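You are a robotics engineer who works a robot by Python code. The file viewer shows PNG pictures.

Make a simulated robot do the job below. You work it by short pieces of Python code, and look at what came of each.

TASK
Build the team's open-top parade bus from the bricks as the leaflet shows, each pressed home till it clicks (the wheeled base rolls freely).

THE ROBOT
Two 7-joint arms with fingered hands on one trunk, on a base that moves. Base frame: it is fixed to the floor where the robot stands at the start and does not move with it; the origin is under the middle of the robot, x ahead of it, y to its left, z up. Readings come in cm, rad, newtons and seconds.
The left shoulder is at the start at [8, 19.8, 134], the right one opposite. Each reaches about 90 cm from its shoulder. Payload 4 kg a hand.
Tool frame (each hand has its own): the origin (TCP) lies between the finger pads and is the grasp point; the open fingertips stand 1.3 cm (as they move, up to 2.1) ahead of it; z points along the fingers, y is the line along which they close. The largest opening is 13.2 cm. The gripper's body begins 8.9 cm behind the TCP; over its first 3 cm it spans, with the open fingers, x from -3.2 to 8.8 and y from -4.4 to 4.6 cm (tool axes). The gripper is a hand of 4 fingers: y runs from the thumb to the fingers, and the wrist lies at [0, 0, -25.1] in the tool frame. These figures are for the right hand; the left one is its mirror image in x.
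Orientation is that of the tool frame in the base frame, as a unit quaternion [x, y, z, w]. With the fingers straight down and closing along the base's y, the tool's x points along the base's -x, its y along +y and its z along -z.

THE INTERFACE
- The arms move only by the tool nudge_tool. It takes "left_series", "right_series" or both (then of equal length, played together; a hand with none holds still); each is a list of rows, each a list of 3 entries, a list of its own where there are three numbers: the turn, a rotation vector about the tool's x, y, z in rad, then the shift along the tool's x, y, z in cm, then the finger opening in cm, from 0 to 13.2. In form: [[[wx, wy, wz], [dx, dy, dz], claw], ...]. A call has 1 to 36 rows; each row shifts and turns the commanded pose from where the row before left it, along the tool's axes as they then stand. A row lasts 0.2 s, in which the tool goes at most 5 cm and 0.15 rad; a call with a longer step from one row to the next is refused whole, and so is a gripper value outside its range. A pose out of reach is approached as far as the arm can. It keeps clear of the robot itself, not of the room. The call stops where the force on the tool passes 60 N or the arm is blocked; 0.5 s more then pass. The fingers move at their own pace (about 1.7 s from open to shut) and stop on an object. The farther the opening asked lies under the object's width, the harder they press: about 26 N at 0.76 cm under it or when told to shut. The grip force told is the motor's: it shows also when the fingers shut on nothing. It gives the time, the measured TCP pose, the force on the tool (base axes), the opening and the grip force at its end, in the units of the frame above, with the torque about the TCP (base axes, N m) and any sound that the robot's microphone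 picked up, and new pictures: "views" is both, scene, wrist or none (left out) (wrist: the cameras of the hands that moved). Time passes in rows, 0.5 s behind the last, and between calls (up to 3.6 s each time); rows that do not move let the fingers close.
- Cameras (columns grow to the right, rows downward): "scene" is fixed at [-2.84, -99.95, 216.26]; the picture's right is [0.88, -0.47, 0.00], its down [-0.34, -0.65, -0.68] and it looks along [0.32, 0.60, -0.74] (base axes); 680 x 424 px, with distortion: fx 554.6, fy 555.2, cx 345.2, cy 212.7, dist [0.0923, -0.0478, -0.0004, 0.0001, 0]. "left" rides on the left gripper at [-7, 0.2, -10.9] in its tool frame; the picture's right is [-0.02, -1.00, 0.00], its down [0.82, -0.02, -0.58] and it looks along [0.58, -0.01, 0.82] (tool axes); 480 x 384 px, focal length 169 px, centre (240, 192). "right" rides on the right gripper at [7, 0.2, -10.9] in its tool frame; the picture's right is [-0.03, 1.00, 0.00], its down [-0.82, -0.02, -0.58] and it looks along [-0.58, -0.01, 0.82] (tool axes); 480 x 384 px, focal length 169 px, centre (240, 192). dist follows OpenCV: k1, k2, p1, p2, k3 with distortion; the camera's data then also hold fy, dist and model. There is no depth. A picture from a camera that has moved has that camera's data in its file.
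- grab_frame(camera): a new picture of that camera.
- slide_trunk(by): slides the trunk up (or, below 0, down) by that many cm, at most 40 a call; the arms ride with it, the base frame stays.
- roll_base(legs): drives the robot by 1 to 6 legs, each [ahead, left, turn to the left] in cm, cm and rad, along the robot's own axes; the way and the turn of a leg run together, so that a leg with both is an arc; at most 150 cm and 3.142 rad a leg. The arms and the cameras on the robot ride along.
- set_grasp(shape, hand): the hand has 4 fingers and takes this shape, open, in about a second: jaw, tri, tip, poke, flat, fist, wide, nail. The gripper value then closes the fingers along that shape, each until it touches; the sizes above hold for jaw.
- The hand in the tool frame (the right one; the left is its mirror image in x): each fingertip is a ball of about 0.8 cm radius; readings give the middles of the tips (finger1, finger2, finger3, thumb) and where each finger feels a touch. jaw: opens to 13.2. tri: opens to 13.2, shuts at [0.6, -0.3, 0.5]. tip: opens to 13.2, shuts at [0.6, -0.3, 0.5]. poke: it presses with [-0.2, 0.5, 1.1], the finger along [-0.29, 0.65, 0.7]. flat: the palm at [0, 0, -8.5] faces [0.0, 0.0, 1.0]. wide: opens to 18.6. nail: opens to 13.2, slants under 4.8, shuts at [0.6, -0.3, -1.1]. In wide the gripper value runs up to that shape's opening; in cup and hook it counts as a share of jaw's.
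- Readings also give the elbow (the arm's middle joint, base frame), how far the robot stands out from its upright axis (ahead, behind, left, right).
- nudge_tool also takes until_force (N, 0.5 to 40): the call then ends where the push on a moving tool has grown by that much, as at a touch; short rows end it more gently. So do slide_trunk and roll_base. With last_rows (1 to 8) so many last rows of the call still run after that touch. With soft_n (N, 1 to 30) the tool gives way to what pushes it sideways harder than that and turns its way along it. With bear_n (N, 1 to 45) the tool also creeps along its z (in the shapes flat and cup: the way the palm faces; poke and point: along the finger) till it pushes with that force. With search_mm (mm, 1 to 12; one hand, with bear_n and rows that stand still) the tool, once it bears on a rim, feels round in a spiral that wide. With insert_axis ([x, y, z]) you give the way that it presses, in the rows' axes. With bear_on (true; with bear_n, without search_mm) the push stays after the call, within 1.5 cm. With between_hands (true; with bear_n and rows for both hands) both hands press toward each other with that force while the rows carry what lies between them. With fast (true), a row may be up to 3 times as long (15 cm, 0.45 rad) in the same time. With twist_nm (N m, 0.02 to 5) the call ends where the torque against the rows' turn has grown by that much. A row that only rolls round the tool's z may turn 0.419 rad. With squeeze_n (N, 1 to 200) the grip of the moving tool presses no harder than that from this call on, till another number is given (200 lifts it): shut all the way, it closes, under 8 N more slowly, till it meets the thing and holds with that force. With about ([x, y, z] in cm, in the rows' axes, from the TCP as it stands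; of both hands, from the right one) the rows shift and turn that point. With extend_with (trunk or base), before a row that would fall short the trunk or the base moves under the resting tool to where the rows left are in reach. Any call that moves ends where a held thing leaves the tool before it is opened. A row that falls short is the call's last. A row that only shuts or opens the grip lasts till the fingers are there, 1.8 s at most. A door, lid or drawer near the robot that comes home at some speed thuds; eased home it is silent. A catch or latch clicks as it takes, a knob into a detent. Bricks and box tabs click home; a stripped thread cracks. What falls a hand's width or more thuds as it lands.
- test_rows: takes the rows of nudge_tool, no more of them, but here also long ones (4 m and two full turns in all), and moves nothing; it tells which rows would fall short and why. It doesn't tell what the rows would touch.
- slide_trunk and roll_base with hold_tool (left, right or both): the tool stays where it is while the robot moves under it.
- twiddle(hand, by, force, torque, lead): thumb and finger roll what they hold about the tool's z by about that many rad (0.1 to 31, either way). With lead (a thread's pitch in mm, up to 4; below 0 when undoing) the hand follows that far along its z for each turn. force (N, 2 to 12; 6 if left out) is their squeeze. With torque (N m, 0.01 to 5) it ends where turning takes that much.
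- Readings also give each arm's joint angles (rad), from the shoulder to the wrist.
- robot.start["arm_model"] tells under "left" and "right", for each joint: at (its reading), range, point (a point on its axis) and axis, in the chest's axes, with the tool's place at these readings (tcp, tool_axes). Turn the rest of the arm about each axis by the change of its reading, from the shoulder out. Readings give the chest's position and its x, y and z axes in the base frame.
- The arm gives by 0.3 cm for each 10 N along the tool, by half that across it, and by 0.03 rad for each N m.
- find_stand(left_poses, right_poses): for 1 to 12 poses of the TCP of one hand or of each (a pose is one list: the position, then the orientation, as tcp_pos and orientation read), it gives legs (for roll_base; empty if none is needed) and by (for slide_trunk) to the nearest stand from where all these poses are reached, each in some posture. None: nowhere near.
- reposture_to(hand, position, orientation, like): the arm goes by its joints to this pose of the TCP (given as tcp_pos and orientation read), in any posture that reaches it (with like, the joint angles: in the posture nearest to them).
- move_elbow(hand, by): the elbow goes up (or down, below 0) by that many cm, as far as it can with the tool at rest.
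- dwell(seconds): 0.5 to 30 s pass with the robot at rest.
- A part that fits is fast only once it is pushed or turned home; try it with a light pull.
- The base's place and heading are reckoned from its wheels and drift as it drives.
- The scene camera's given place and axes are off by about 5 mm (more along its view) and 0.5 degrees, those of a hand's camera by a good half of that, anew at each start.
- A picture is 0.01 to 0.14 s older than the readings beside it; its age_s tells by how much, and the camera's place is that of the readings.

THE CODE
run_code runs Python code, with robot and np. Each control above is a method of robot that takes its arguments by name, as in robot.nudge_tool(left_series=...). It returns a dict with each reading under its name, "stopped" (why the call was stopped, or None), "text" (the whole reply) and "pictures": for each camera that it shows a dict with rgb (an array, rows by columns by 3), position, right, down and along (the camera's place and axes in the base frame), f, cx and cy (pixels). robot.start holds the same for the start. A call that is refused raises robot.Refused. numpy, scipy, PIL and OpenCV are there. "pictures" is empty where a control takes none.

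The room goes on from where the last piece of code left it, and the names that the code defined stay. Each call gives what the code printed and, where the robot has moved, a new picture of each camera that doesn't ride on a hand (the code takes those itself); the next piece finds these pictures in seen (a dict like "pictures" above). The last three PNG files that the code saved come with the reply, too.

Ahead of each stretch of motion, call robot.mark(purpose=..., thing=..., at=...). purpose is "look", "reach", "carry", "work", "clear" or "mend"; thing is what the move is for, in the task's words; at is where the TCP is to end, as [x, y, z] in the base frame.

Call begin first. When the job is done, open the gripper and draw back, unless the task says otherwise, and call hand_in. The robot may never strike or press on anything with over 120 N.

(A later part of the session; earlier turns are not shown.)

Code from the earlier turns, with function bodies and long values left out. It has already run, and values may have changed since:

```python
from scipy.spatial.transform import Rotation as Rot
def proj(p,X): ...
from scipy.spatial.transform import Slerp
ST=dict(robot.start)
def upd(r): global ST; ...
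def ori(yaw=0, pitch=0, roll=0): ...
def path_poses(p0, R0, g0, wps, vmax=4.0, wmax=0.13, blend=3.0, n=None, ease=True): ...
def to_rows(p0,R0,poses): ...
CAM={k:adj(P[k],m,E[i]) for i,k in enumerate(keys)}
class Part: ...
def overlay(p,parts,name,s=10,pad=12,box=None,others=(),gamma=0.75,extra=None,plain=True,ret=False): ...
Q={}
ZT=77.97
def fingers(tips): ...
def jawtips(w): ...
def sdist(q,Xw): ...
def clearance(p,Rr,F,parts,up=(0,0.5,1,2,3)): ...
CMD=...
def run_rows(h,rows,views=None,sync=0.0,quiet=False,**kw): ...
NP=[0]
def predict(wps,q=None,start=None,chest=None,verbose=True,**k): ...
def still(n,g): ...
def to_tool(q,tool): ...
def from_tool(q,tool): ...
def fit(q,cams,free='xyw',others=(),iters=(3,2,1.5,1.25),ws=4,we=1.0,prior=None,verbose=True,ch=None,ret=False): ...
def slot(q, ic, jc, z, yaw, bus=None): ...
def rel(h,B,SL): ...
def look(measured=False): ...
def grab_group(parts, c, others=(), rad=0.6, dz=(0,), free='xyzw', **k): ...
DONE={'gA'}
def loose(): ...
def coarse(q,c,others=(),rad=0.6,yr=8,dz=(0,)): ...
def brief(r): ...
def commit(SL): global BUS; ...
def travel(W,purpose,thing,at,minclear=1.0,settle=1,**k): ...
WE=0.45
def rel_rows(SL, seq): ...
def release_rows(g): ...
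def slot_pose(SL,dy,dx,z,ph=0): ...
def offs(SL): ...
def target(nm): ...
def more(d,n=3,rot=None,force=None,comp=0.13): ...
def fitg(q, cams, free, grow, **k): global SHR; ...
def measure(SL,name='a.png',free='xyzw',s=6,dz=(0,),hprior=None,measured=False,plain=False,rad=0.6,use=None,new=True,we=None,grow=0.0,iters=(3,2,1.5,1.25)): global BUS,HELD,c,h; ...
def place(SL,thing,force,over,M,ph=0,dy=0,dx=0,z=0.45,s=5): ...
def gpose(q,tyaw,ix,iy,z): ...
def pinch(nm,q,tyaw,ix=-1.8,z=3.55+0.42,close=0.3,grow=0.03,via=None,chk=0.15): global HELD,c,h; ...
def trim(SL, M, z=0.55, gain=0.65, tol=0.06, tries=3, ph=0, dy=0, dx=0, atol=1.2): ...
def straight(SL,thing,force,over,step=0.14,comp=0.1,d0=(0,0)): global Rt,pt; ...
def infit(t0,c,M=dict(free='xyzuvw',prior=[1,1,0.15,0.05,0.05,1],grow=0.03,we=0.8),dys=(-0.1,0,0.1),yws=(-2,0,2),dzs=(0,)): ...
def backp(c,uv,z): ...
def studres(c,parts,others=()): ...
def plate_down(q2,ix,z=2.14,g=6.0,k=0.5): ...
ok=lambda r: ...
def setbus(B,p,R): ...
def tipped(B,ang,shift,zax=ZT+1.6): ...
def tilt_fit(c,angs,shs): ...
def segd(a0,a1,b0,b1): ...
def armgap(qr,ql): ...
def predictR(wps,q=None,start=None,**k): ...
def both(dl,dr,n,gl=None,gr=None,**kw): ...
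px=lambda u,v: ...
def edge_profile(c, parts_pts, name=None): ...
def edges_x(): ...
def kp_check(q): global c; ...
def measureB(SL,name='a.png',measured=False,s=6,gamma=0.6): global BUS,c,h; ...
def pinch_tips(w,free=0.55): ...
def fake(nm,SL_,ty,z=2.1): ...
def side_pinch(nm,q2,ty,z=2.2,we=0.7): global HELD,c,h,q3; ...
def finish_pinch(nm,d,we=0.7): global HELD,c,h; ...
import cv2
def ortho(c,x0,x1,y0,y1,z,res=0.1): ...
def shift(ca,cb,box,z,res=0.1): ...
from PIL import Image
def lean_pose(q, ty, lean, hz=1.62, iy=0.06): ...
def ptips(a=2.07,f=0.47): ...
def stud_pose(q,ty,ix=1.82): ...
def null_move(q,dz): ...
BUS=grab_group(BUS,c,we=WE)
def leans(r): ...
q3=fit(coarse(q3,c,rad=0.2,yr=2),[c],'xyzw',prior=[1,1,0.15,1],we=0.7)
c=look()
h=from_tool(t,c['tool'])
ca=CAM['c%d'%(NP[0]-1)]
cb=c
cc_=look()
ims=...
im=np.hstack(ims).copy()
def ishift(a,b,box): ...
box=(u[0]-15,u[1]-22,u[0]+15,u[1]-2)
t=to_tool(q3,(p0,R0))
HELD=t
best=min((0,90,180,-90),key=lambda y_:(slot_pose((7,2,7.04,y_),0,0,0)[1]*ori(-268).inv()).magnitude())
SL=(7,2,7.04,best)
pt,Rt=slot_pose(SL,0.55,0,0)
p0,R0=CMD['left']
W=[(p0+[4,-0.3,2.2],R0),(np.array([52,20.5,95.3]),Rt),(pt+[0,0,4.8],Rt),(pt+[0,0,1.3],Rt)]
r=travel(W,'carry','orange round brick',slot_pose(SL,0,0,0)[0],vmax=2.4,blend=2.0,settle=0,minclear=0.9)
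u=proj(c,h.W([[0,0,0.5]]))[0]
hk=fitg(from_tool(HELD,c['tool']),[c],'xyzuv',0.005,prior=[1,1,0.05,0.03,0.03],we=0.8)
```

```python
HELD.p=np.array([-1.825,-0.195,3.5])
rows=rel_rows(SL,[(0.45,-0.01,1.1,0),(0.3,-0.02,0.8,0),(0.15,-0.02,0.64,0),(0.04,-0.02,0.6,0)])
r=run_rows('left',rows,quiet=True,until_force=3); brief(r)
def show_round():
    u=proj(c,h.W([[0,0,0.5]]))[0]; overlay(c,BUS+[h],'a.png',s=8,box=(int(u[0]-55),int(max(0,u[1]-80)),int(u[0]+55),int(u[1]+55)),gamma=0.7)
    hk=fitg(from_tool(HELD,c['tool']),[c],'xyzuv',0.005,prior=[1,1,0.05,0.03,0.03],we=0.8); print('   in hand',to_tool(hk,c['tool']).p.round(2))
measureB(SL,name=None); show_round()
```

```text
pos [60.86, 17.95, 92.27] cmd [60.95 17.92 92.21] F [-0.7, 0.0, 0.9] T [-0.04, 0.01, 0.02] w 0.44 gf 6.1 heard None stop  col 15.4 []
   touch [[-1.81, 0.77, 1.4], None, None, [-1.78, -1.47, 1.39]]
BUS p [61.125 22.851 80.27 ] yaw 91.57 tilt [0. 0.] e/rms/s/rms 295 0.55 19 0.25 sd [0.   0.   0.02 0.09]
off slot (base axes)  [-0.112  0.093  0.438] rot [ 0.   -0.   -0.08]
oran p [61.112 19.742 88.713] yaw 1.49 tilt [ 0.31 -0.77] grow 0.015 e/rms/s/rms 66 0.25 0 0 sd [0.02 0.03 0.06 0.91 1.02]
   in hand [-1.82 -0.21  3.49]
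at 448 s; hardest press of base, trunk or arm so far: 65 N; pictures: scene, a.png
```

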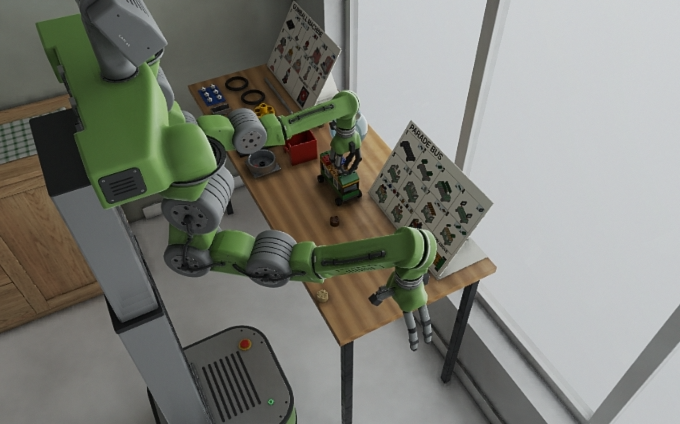

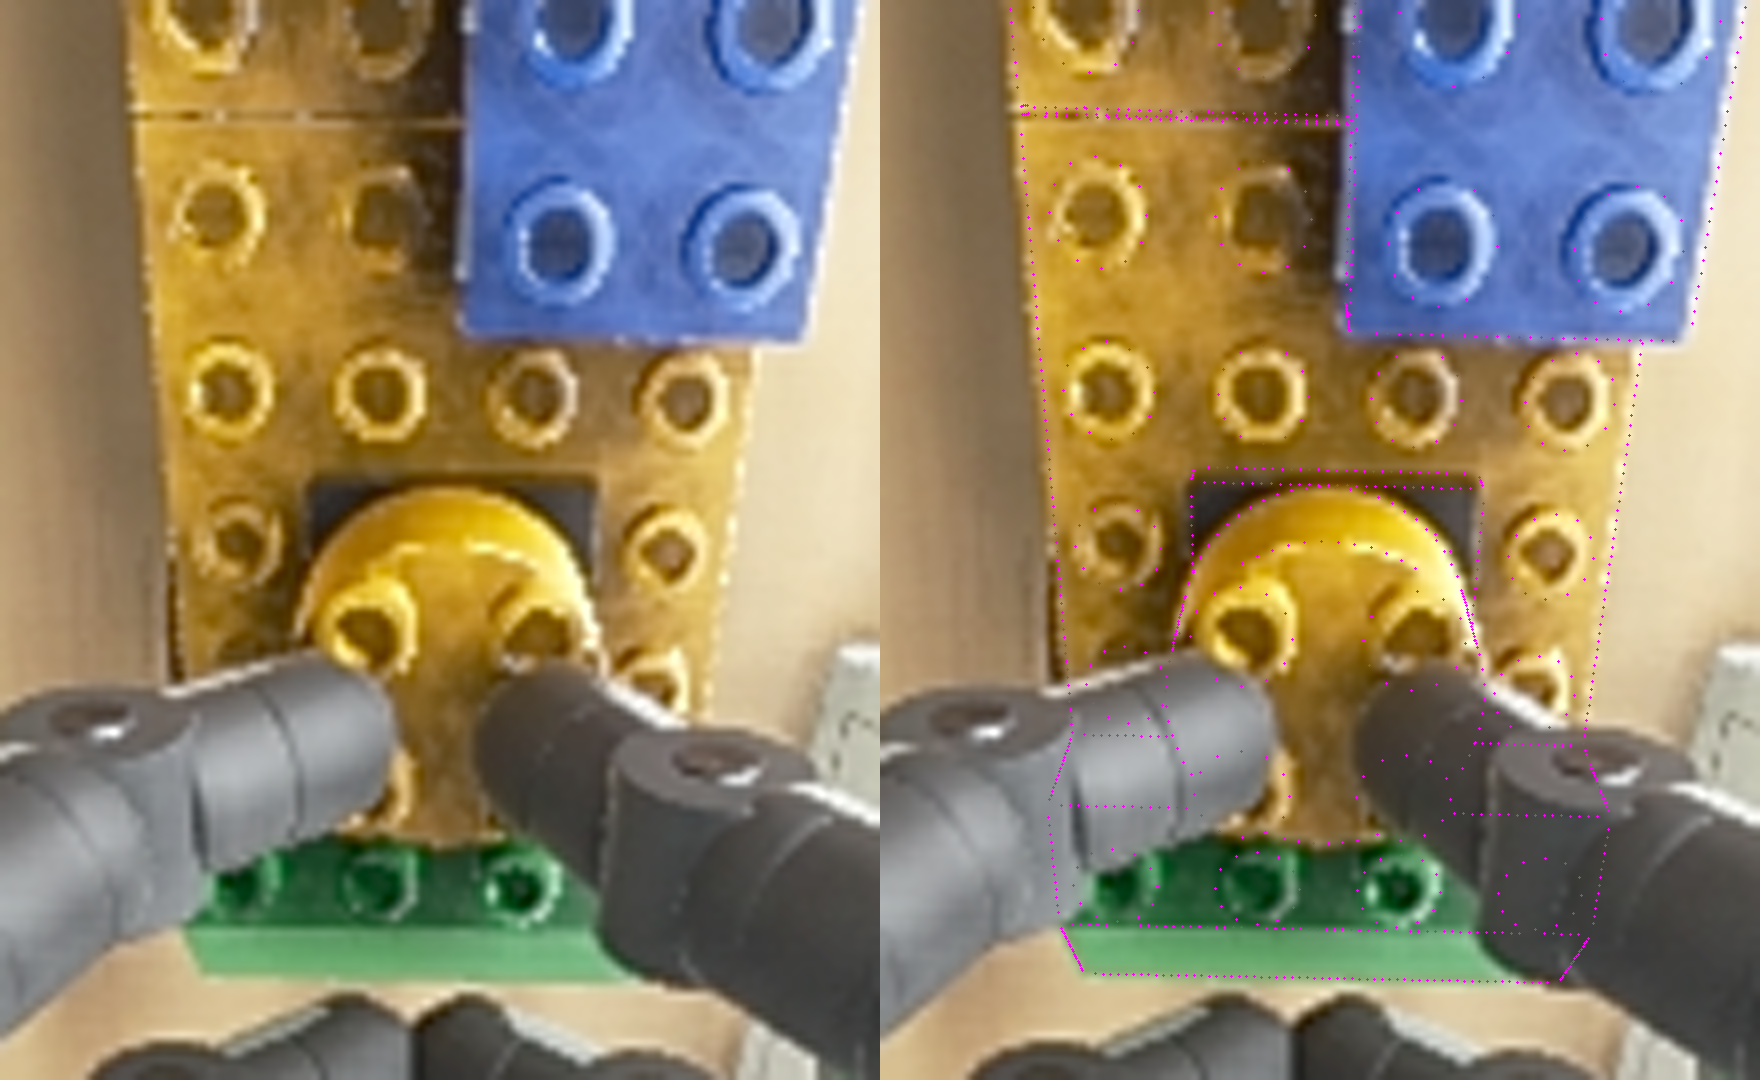

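```python
studres(c,BUS)
print([b.name for b in BUS])
B2=grab_group(BUS,c,others=[h],we=0.15); rel(h,B2,SL)
B2=grab_group(BUS,c,others=[h],we=WE,use=['p6','kp','slope']); rel(h,B2,SL)
```

```text
   p4 i 3.5 j 1.5 dx,dy [-0.023 -0.071] w 0.68
   p4 i 3.5 j 0.5 dx,dy [ 0.008 -0.012] w 0.93
   p4 i 2.5 j 3.5 dx,dy [-0.     0.021] w 0.95
   p4 i 2.5 j 2.5 dx,dy [0.008 0.017] w 0.87
   p6 i 6.5 j 3.5 dx,dy [-0.013  0.044] w 0.96
   p6 i 6.5 j 0.5 dx,dy [0.044 0.04 ] w 0.80
   p6 i 5.5 j 3.5 dx,dy [-0.008  0.   ] w 0.98
   p6 i 5.5 j 2.5 dx,dy [0.004 0.023] w 0.95
   p6 i 5.5 j 1.5 dx,dy [-0.004  0.   ] w 0.99
   p6 i 5.5 j 0.5 dx,dy [-0.    -0.008] w 0.99
   p6 i 4.5 j 1.5 dx,dy [-0.017  0.008] w 0.71
   p6 i 4.5 j 0.5 dx,dy [ 0.008 -0.008] w 0.93
slope i 8.5 j 1.5 dx,dy [0.044 0.027] w 0.79
   kp i 6.5 j 1.5 dx,dy [-0.206  0.012] w 0.25
  red i 2.5 j 0.5 dx,dy [0.019 0.   ] w 0.98
  red i 2.5 j 1.5 dx,dy [0.017 0.004] w 0.98
 blue i 4.5 j 3.5 dx,dy [0.004 0.012] w 0.97
 blue i 4.5 j 2.5 dx,dy [0.013 0.004] w 0.98
 blue i 3.5 j 3.5 dx,dy [ 0.008 -0.004] w 0.92
 blue i 3.5 j 2.5 dx,dy [ 0.032 -0.017] w 0.93
['base', 'gA', 'gB', 'l6A', 'l6B', 'kA', 'kB', 'wA', 'wB', 'wD', 'wC', 'p4', 'p6', 'l4', 'slope', 'kp', 'red', 'blue']
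BUS p [61.133 22.853 80.25 ] yaw 91.58 tilt [0. 0.] e/rms/s/rms 287 0.56 19 0.23 sd [0.   0.   0.02 0.1 ]
off slot (base axes)  [-0.12   0.09   0.457] rot [ 0.   -0.   -0.09]
BUS p [61.113 22.851 80.261] yaw 91.74 tilt [0. 0.] e/rms/s/rms 152 0.44 9 0.21 sd [0.01 0.01 0.03 0.19]
off slot (base axes)  [-0.109  0.092  0.447] rot [ 0.   -0.   -0.25]
at 448 s; hardest press of base, trunk or arm so far: 65 N; pictures: none, as the robot has not moved
```

```python
HELD.p=np.array([-1.825,-0.203,3.5]); p0,R0=CMD['left']
r=run_rows('left',to_rows(p0,R0,[(p0+[0.03,-0.03,0.1],R0,0),(p0+[0.075,-0.08,0.12],R0,0)]),quiet=True); brief(r)
measureB(SL,name=None); show_round()
```

```text
pos [60.86, 18.02, 92.29] cmd [61.02 17.84 92.33] F [0.7, 0.0, -0.4] T [-0.01, 0.01, -0.02] w 0.44 gf 6.1 heard None stop  col 15.4 []
   touch [[-1.74, 0.78, 1.43], None, None, [-1.81, -1.39, 1.39]]
BUS p [61.152 22.79  80.257] yaw 91.49 tilt [0. 0.] e/rms/s/rms 314 0.51 19 0.31 sd [0.01 0.01 0.02 0.11]
off slot (base axes)  [-0.052  0.074  0.571] rot [ 0. -0. -0.]
oran p [61.19  19.661 88.834] yaw 1.48 tilt [-0.99 -0.91] grow 0.021 e/rms/s/rms 67 0.22 0 0 sd [0.02 0.03 0.06 0.83 1.1 ]
   in hand [-1.82 -0.21  3.49]
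at 448 s; hardest press of base, trunk or arm so far: 65 N; pictures: scene, a.png
```

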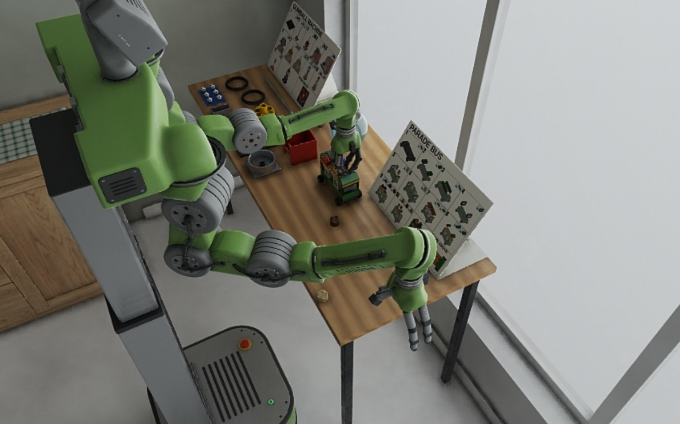

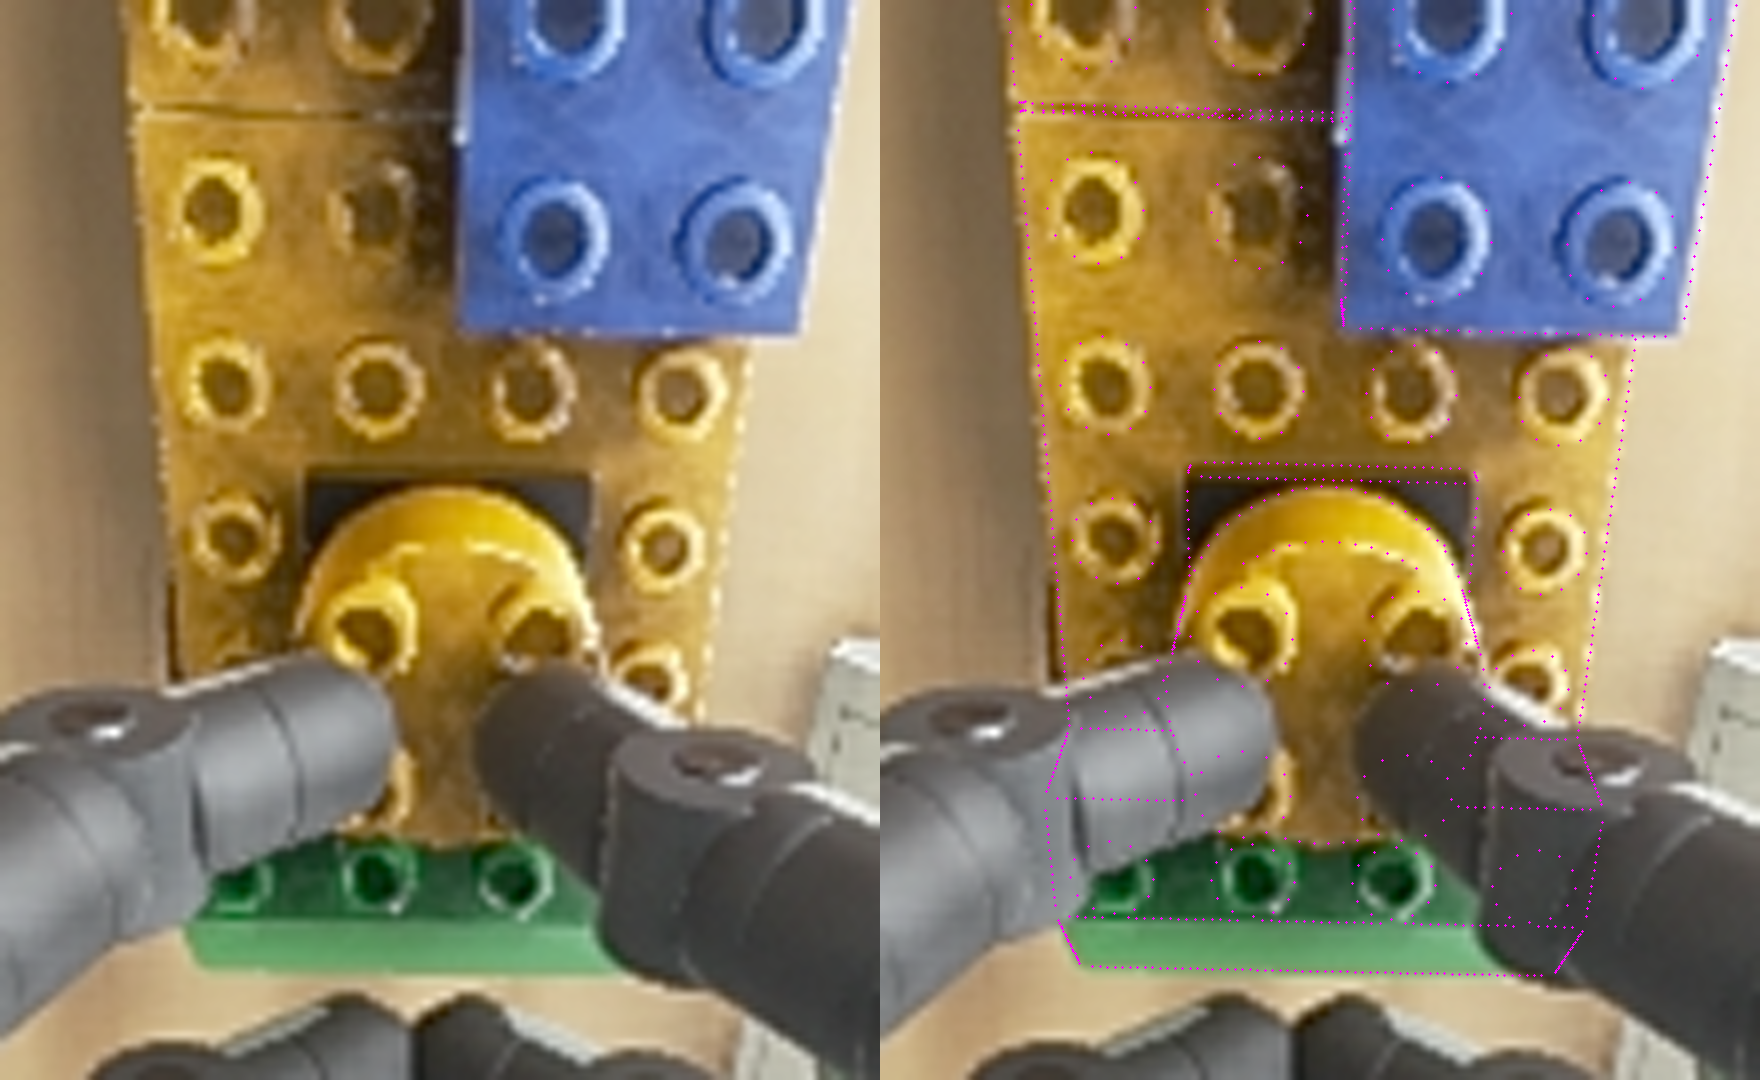

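```python
ca,cb=CAM['c%d'%(NP[0]-1)],CAM['c%d'%NP[0]]
for nm,bx,z in [('leaflet foot',(68,76,14,19),ZT+0.5),('roof',(58,64,22,29),88.0),('table',(44,54,20,34),ZT)]:
    try: print(nm,shift(ca,cb,bx,z))
    except Exception as e: print(nm,'fail')
Image.fromarray(cb['rgb']).resize((1440,1152),Image.LANCZOS).save('a.png')
```

```text
leaflet foot (array([ 0.017, -0.048], dtype=float32), 0.898)
roof (array([ 0.036, -0.057], dtype=float32), 0.965)
table (array([ 0.035, -0.051], dtype=float32), 0.998)
at 448 s; hardest press of base, trunk or arm so far: 65 N; pictures: a.png
```

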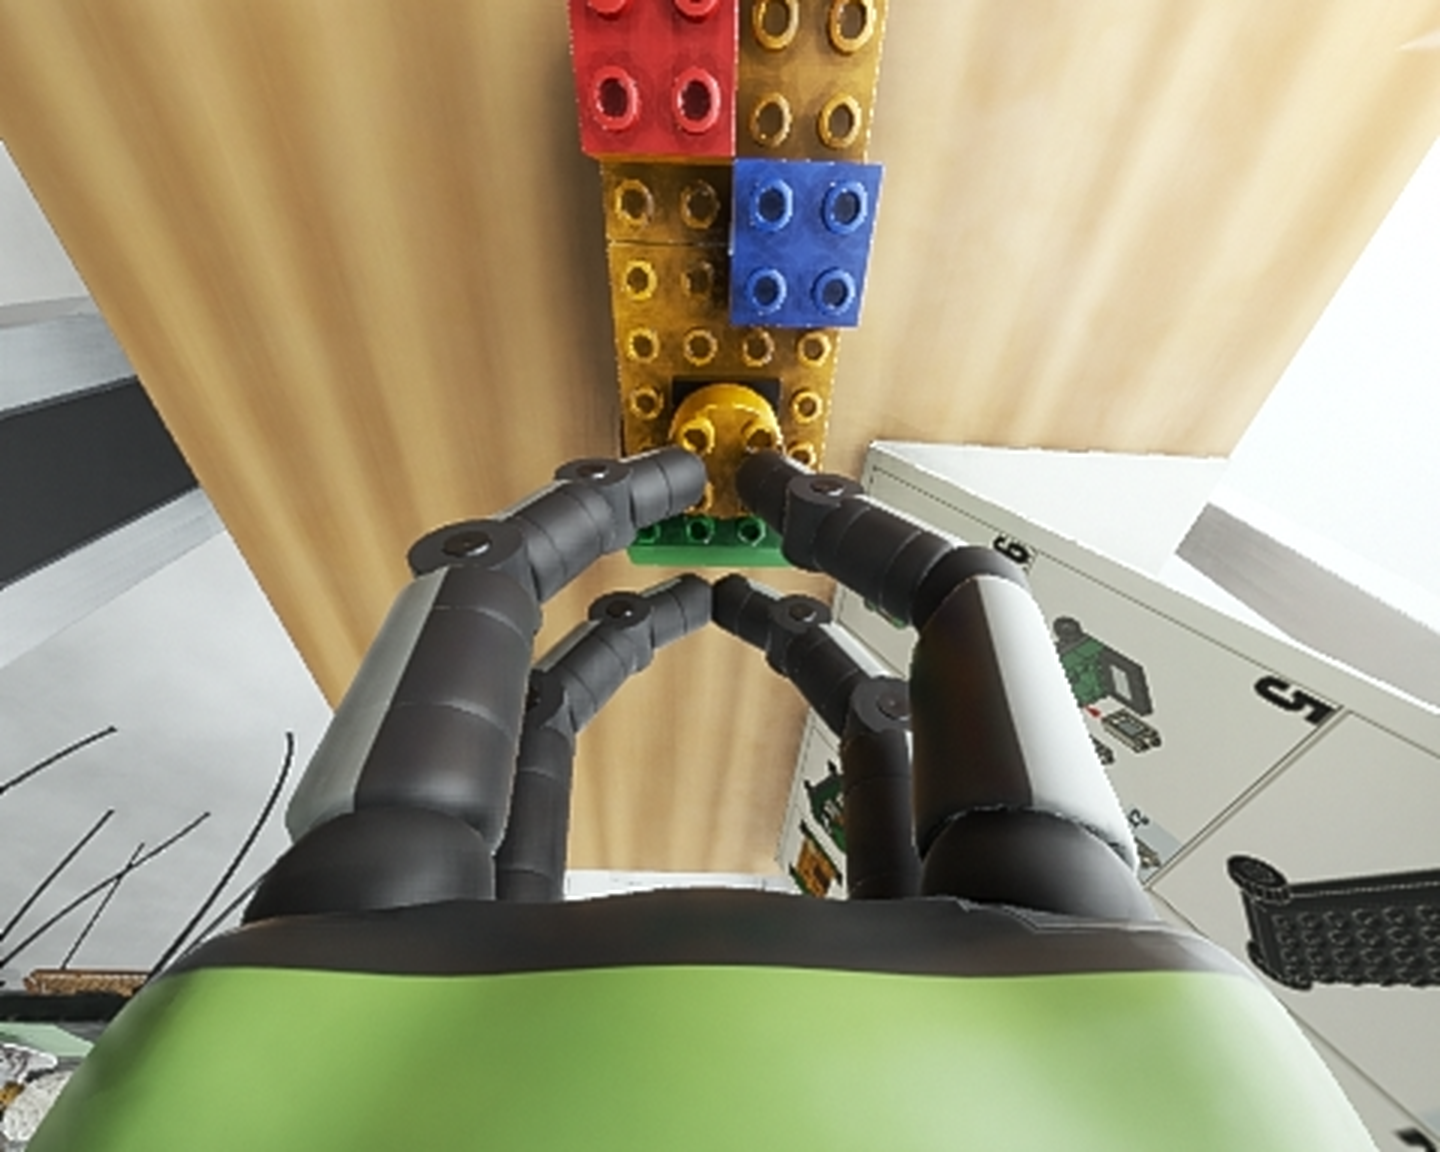

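```python
p0,R0=CMD['left']
r=run_rows('left',to_rows(p0,R0,[(p0+[0.02,-0.07,-0.03],R0,0)]),quiet=True)
measureB(SL,name=None); o,a=offs(SL)
if abs(o[0]+0.02)<0.06 and abs(o[1])<0.06:
    r=straight(SL,'orange round brick',force=22,over=1.35,step=0.15,comp=0.24)
    HELD.p=HELD.p+[0,0,-0.15]
    measureB(SL,name=None,measured=True)
show_round()
```

```text
BUS p [61.126 22.831 80.305] yaw 91.49 tilt [0. 0.] e/rms/s/rms 305 0.51 19 0.22 sd [0.01 0.   0.02 0.09]
off slot (base axes)  [-0.005 -0.037  0.493] rot [ 0. -0.  0.]
seat z 91.81
pos [60.9, 17.9, 91.57] cmd [60.69 17.78 90.46] F [-0.5, -0.6, 20.5] T [0.39, 0.0, 0.05] w 0.55 gf 12.7 heard click stop  col 15.6 []
   touch [[-1.81, 0.96, 1.38], None, None, [-1.78, -1.26, 1.25]]
BUS p [60.997 22.947 80.186] yaw 91.55 tilt [0. 0.] e/rms/s/rms 270 0.55 20 0.32 sd [0.01 0.01 0.02 0.1 ]
off slot (base axes)  [-0.003  0.005  0.049] rot [ 0.41 -0.32 -0.05]
oran p [61.073 19.746 88.236] yaw 1.50 tilt [-2.1  -0.26] grow 0.007 e/rms/s/rms 66 0.24 0 0 sd [0.02 0.03 0.06 0.76 1.06]
   in hand [-1.82 -0.19  3.35]
at 452 s; hardest press of base, trunk or arm so far: 65 N; pictures: scene, a.png
```

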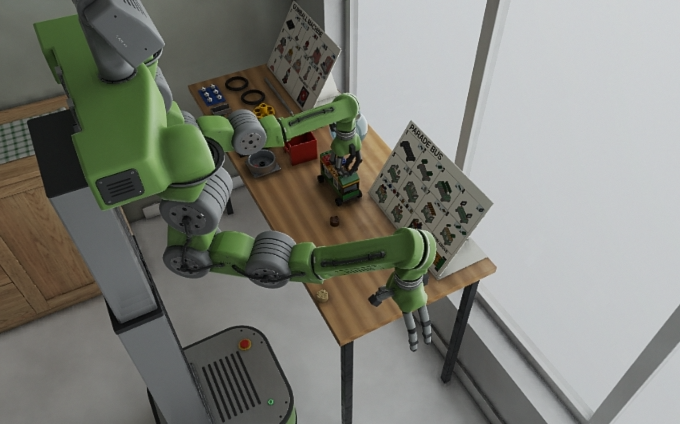

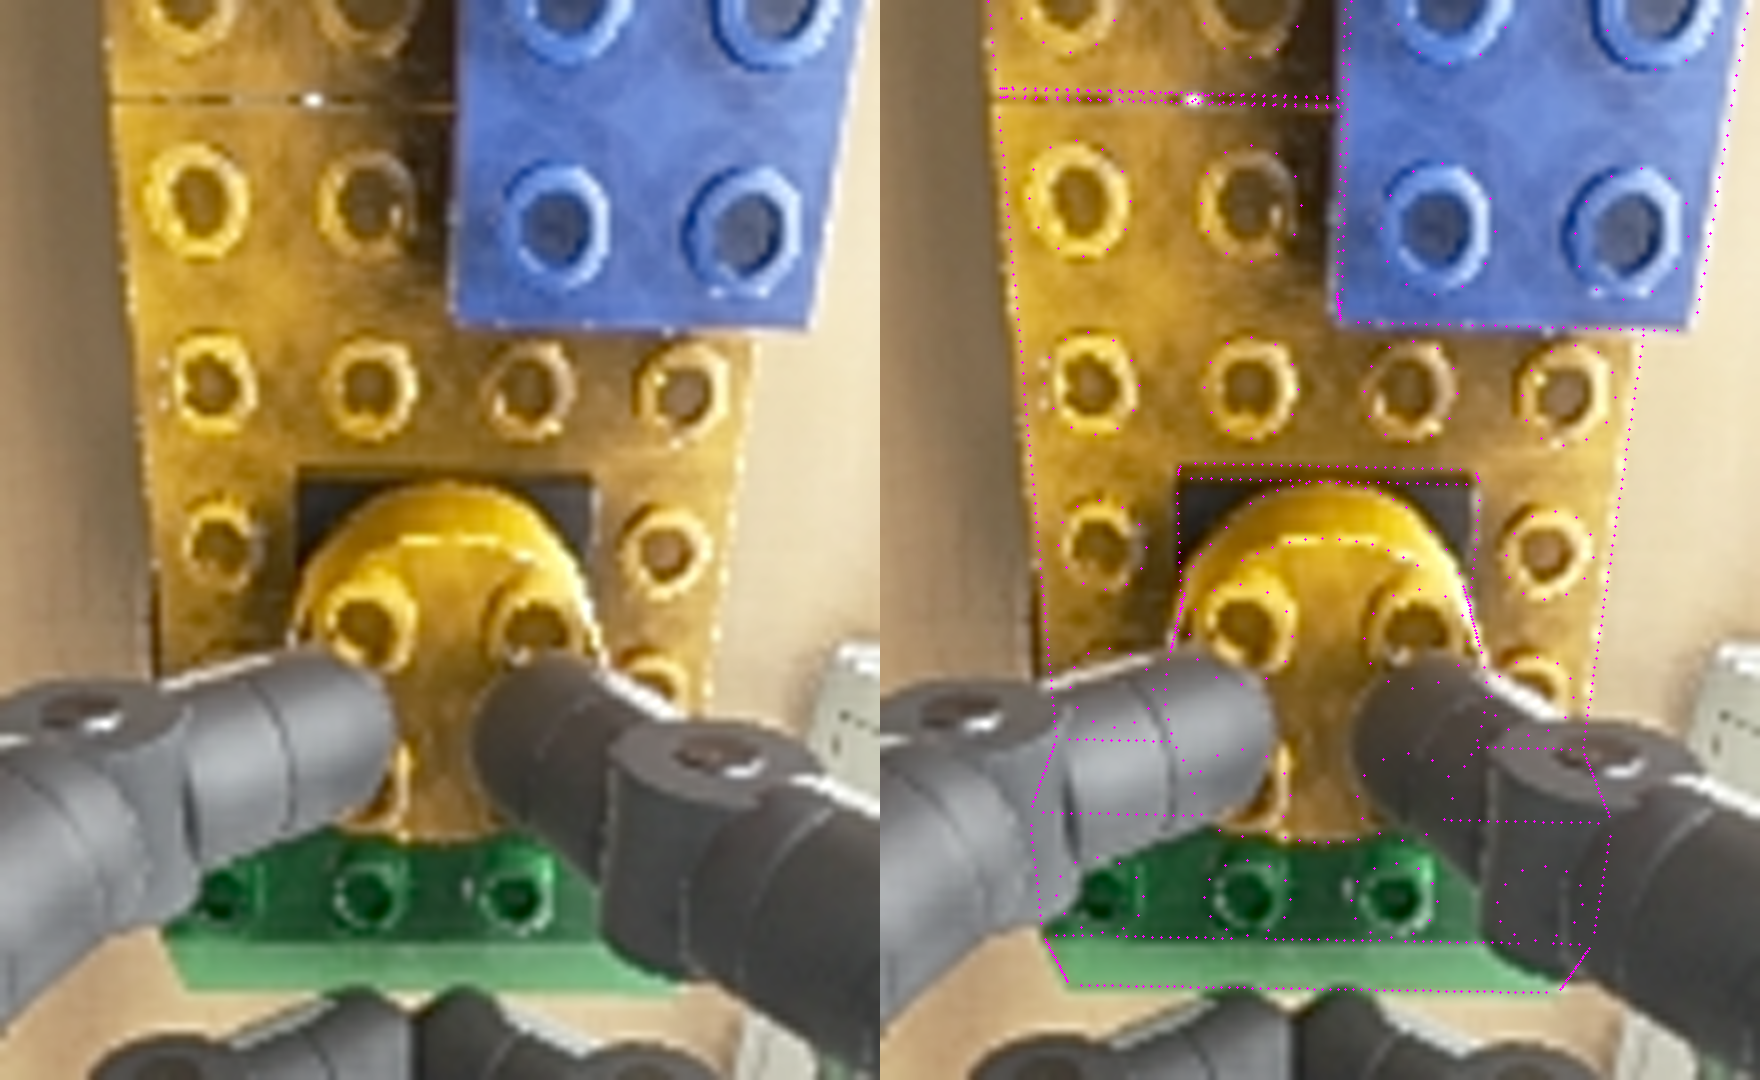

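```python
commit(SL)
robot.mark(purpose='clear',thing='orange round brick',at=[60.95,17.85,95.0])
p0,R0=CMD['left']; p1=np.array([61.0,17.82,91.72])
rows=to_rows(p0,R0,[(p0+(p1-p0)*s_,R0,0) for s_ in (0.5,1)])+still(1,2.8)
r=run_rows('left',rows,quiet=True,squeeze_n=200); brief(r)
c=look(True); BUS=grab_group(BUS,c,we=WE); studres(c,BUS[-1:]); overlay(c,BUS[-1:],'b.png',s=7,gamma=0.7,pad=35)
qq=fit(BUS[-1],[c],'xyzw'); print((qq.p-BUS[-1].p).round(2))
p0,R0=CMD['left']; ty=Q['tan'].yaw-90; print(Q['tan'].p,Q['tan'].yaw,ty)
tp,Rg=stud_pose(Q['tan'],ty,-1.82)
W=[(p0+[0,0,3.0],R0),(np.array([49,2,92]),Slerp([0,1],Rot.concatenate([R0,Rg]))(0.55)),(tp+[0.3,0.4,6.5],Rg),(tp+[0,0,2.4],Rg)]
q_,mn=predict(W+[(tp,Rg)],vmax=3.4,blend=2.0)
print(min(min(clearance(pp,Rr,fingers(jawtips(2.8)),BUS+loose(),up=(0,)).values(),default=9) for pp,Rr,_ in path_poses(p0,R0,5,W,vmax=3.4,blend=2.0)[1:]))
```

```text
pos [61.03, 17.97, 91.88] cmd [61.   17.82 91.72] F [-0.2, -0.5, 0.2] T [0.02, 0.01, 0.05] w 2.76 gf 0.1 heard None stop  col 15.6 []
BUS p [61.088 23.047 80.318] yaw 91.87 tilt [0. 0.] e/rms/s/rms 353 0.52 25 0.26 sd [0.   0.   0.01 0.07]
 oran i 7.5 j 1.5 dx,dy [0.004 0.008] w 0.99
 oran i 6.5 j 1.5 dx,dy [0.023 0.017] w 0.98
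 oran i 7.5 j 2.5 dx,dy [-0.023 -0.017] w 0.96
 oran i 6.5 j 2.5 dx,dy [-0.013  0.004] w 0.99
oran p [61.186 19.776 88.183] yaw 1.27 tilt [0. 0.] grow 0.039 e/rms/s/rms 81 0.32 4 0.24 sd [0.01 0.06 0.13 0.49]
[-0.01 -0.07 -0.14]
[ 35.31021416 -15.16390654  77.97      ] -80.35017600769106 -170.35017600769106
q [-0.87 -0.01  1.02  0.37  0.49 -1.64 -0.04] min column clearance 7.4 err 0.000 max dq 0.17
(qr, ql)
2.31
at 453 s; hardest press of base, trunk or arm so far: 65 N; pictures: scene, b.png
```

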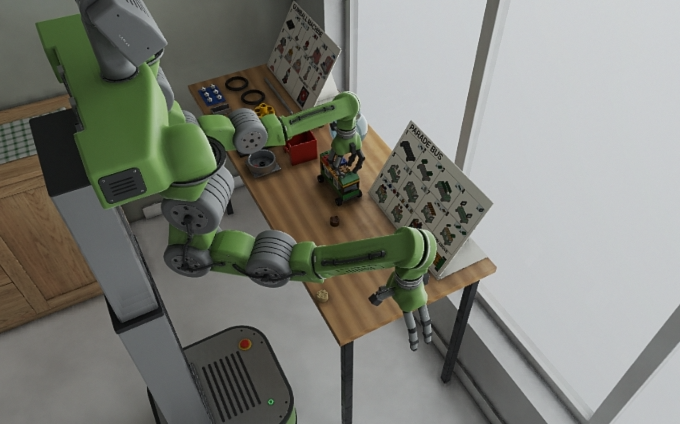

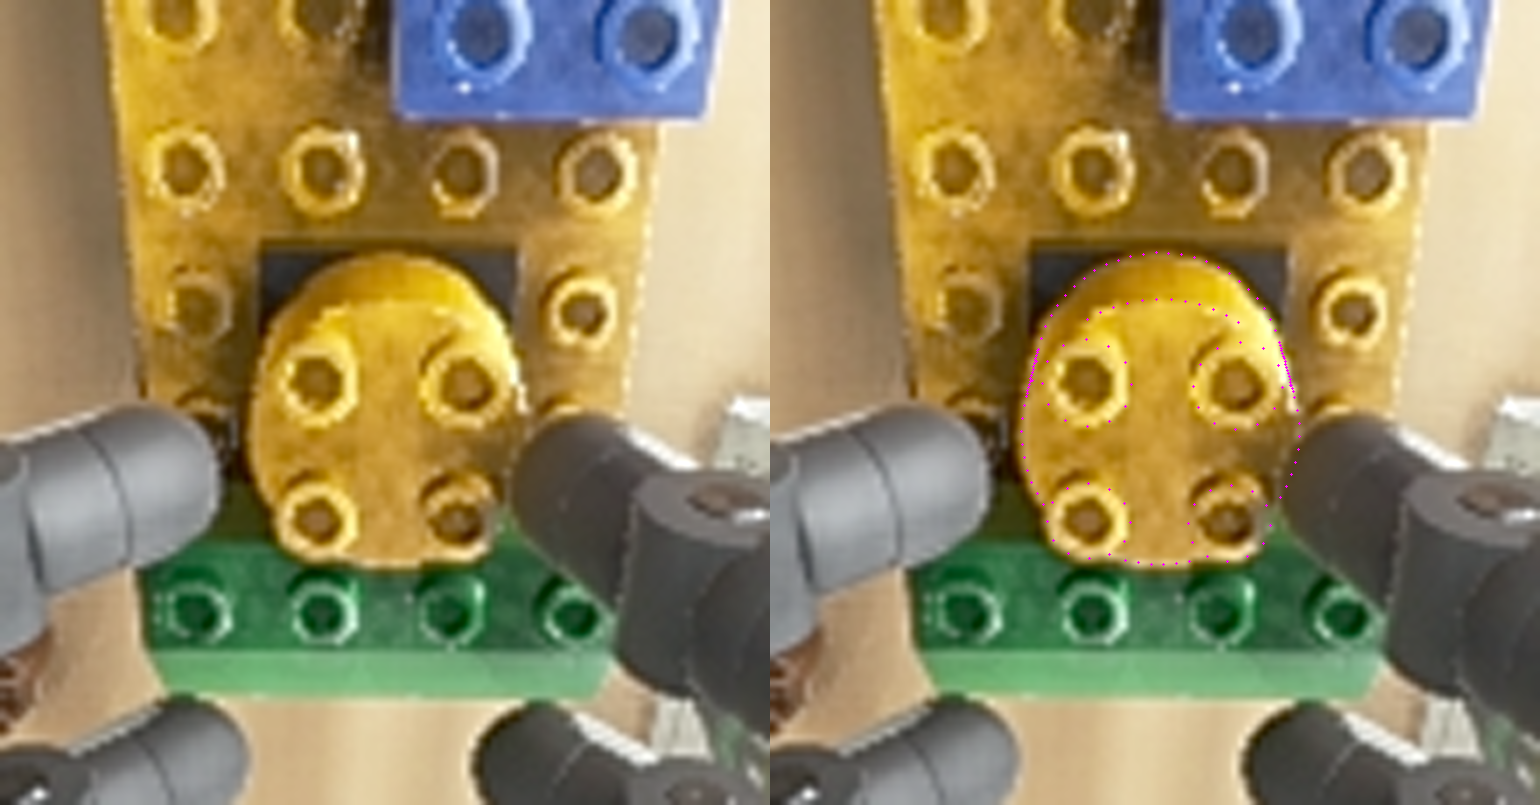

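```python
g_=armgap(np.array(ST['right_joint angles']),q_); print('gap between arms',g_)
assert g_>5
r=travel(W,'reach','tan round brick',tp,vmax=3.4,blend=2.0,minclear=2.0); print(leans(r))
c=look(); q2=fit(coarse(Q['tan'],c,rad=0.6,yr=6),[c],'xyzw',prior=[1,1,0.15,1],we=0.7); print(to_tool(q2,c['tool']).p.round(2),'table by readings %.2f'%(r['left_tcp_pos'][2]-ZT)); overlay(c,[q2],'a.png',s=8,pad=25)
```

```text
gap between arms 14.142921563684695
q [-0.87 -0.06  1.11  0.38  0.52 -1.72 -0.01] min column clearance 7.4 err 0.000 max dq 0.18
pos [36.92, -14.66, 83.68] cmd [ 37.04 -14.76  83.78] F [0.4, 0.4, 0.3] T [0.01, -0.02, -0.02] w 2.75 gf 0.0 heard None stop  col 10.6 []
[]
tan p [ 35.521 -15.203  78.088] yaw -79.42 tilt [0. 0.] grow 0.010 e/rms/s/rms 88 0.2 4 0.08 sd [0.04 0.01 0.1  0.45]
[-1.58  0.19  5.69] table by readings 5.71
at 457 s; hardest press of base, trunk or arm so far: 65 N; pictures: scene, a.png
```

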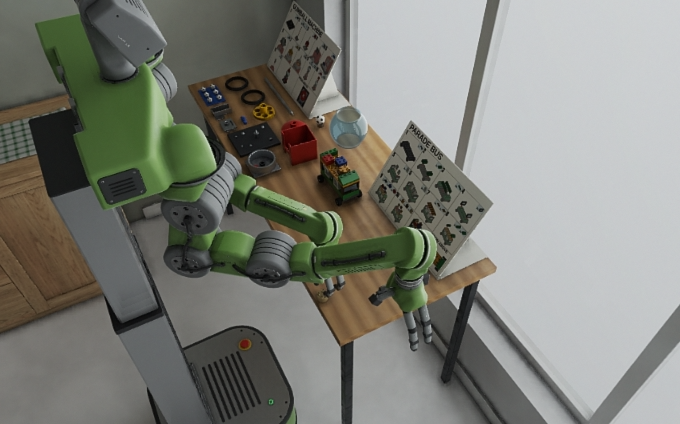

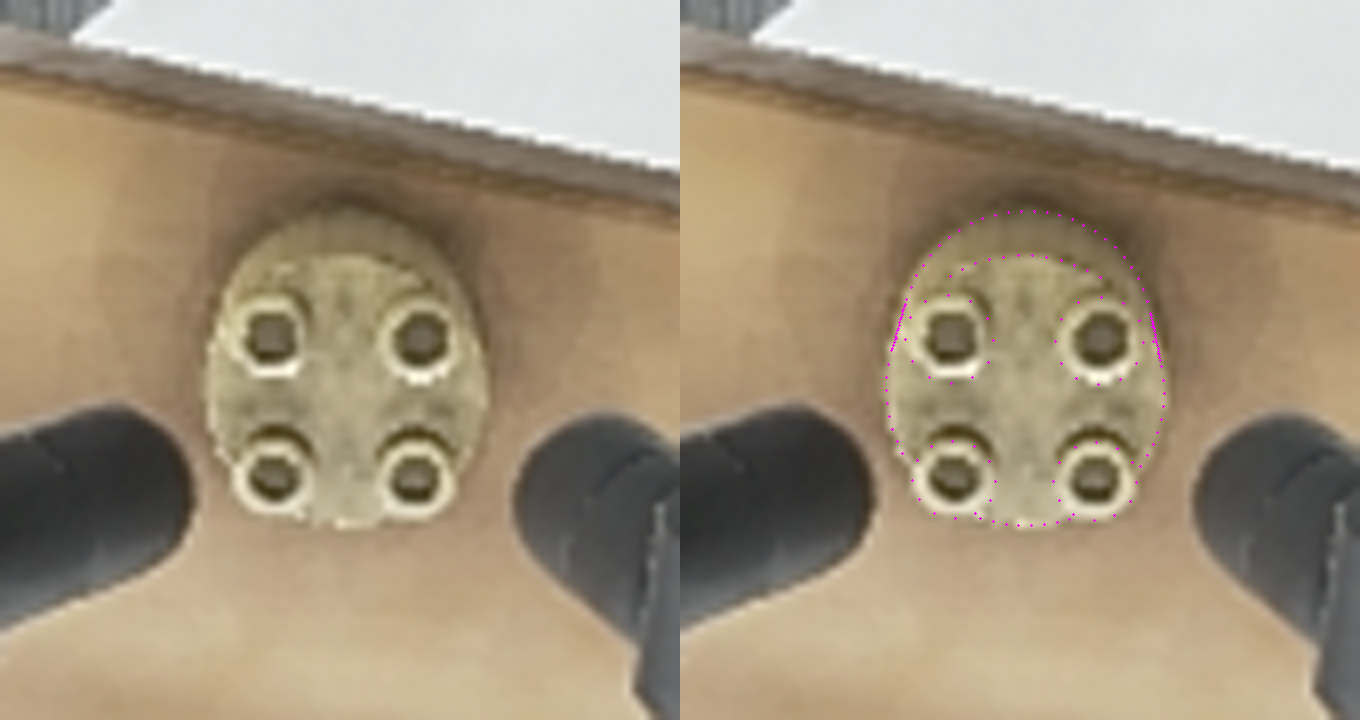

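```python
def stud_down(q2,ty):
    global c,q3,r
    Rg=ori(ty); te=q2.p+[0,0,3.46]-Rg.apply([-1.82,-0.02,0]); p0,R0=CMD['left']; sl=Slerp([0,1],Rot.concatenate([R0,Rg]))
    poses=[(np.r_[(p0+(te-p0)*a)[:2],p0[2]+(te[2]-p0[2])*b],sl(a),2.8) for a,b in [(0.5,0.15),(1,0.4),(1,0.68),(1,0.88),(1,1)]]
    r=run_rows('left',to_rows(p0,R0,poses),quiet=True,until_force=4); brief(r)
    c=look(); q3=fit(coarse(q2,c,rad=0.3,yr=2),[c],'xyzw',prior=[1,1,0.15,1],we=0.7); t=to_tool(q3,c['tool']); zr=r['left_tcp_pos'][2]-ZT; print(t.p.round(2),'table by readings %.2f'%zr)
    ok=not r['stopped'] and abs((t.p[2]+zr)/2-3.43)<0.11 and abs(t.p[0]+1.82)<0.15 and abs(t.p[1]+0.02)<0.15
    if ok:
        r=run_rows('left',still(1,0),quiet=True,squeeze_n=7.5); brief(r); print(r['left_fingertips'])
        c=look()
    overlay(c,[q3],'a.png',s=8,pad=25); return ok
print(stud_down(q2,q2.yaw-90))
```

```text
pos [37.28, -14.89, 81.42] cmd [ 37.31 -14.89  81.55] F [0.1, 0.9, 1.0] T [-0.01, 0.01, 0.02] w 2.75 gf 0.0 heard None stop  col 10.4 []
tan p [ 35.588 -15.136  78.034] yaw -79.74 tilt [0. 0.] grow 0.008 e/rms/s/rms 79 0.2 4 0.12 sd [0.04 0.01 0.11 0.64]
[-1.74 -0.07  3.51] table by readings 3.45
pos [37.28, -14.88, 81.44] cmd [ 37.31 -14.89  81.55] F [0.1, 0.9, 1.3] T [0.0, 0.0, 0.0] w 0.0 gf 5.5 heard None stop  col 10.4 []
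   touch [[-1.79, 1.23, 1.44], None, None, [-1.82, -0.76, 1.29]]
[[-1.75, 1.55, 0.57], [1.74, 0.7, 0.58], [1.82, -0.68, 0.64], [-1.9, -0.77, 0.56]]
True
at 460 s; hardest press of base, trunk or arm so far: 65 N; pictures: scene, a.png
```

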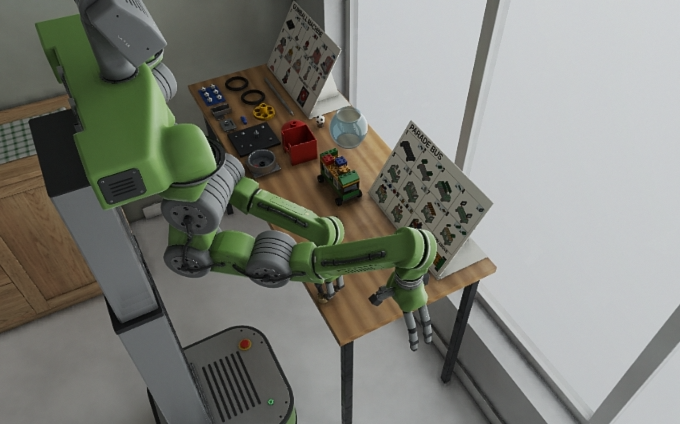

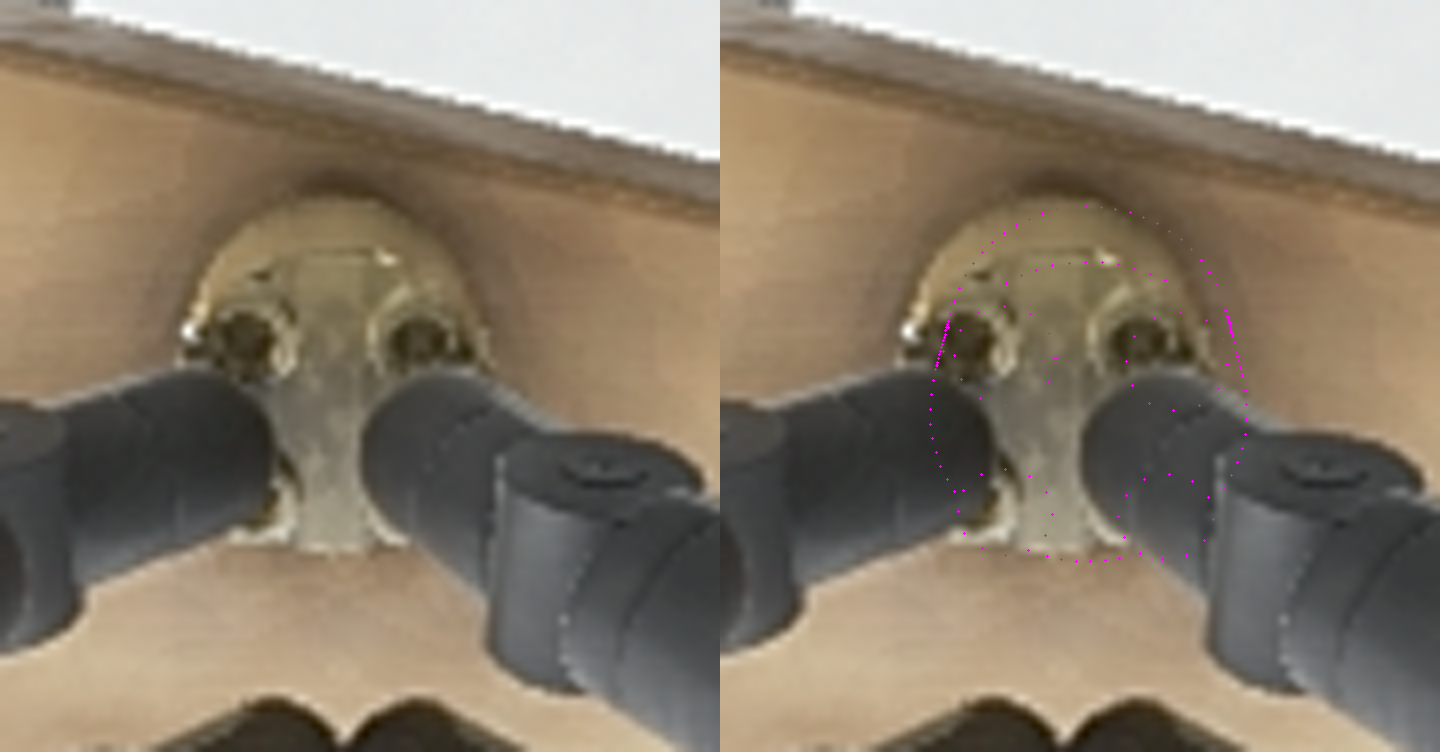

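```python
robot.mark(purpose='carry',thing='tan round brick',at=[float(x) for x in stud_pose(slot(Q['tan'],2,1,8.32,0),-178.3,-1.82)[0]])
ca=c
r=run_rows('left',still(1,0),quiet=True,squeeze_n=13); brief(r); print(r['left_fingertips'])
p0,R0=CMD['left']
poses=[(p0+d,R0,0) for d in np.array([[0.02,0,0.22],[0.25,0.2,0.55],[0.7,0.6,0.9],[1.3,1.2,1.2]])]
r=run_rows('left',to_rows(p0,R0,poses),quiet=True); brief(r); print(r['left_fingertips'],leans(r))
c=look(); t=to_tool(q3,(p0,R0)); t.p=np.array([-1.83,0.3,3.5]); h=from_tool(t,c['tool'])
hk=fitg(h,[c],'xyzuv',0.005,prior=[1,1,0.06,0.04,0.04],we=0.8); tt=to_tool(hk,c['tool']); print(tt.p.round(2))
overlay(c,[hk],'a.png',s=10,pad=25); u=proj(c,hk.W([[0,0,1.5]]))[0].astype(int); box=(u[0]-15,u[1]-22,u[0]+15,u[1]-2); print(ishift(ca,c,box))
```

```text
pos [37.29, -14.91, 81.47] cmd [ 37.31 -14.89  81.55] F [0.0, 0.4, 1.9] T [-0.01, 0.06, -0.01] w 0.02 gf 8.7 heard None stop  col 10.4 []
   touch [[-1.88, 1.38, 1.47], None, None, [-1.99, -0.88, 1.45]]
[[-1.75, 1.55, 0.57], [1.85, 0.63, 0.4], [1.82, -0.41, 0.4], [-1.91, -0.74, 0.61]]
pos [38.54, -13.65, 82.73] cmd [ 38.61 -13.69  82.75] F [0.5, -0.5, 0.2] T [-0.01, -0.02, -0.05] w 0.01 gf 12.7 heard None stop  col 10.2 []
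   touch [[-1.67, 1.38, 1.52], None, None, [-1.95, -0.87, 1.31]]
[[-1.75, 1.55, 0.57], [1.85, 0.63, 0.4], [1.82, -0.41, 0.4], [-1.91, -0.74, 0.61]] []
tan p [ 36.866 -14.381  79.233] yaw -79.74 tilt [-0.74  0.36] grow -0.024 e/rms/s/rms 56 0.2 0 0 sd [0.04 0.03 0.08 1.24 1.15]
[-1.84  0.36  3.51]
(array([-1.08, -0.25], dtype=float32), 0.858)
at 462 s; hardest press of base, trunk or arm so far: 65 N; pictures: scene, a.png
```

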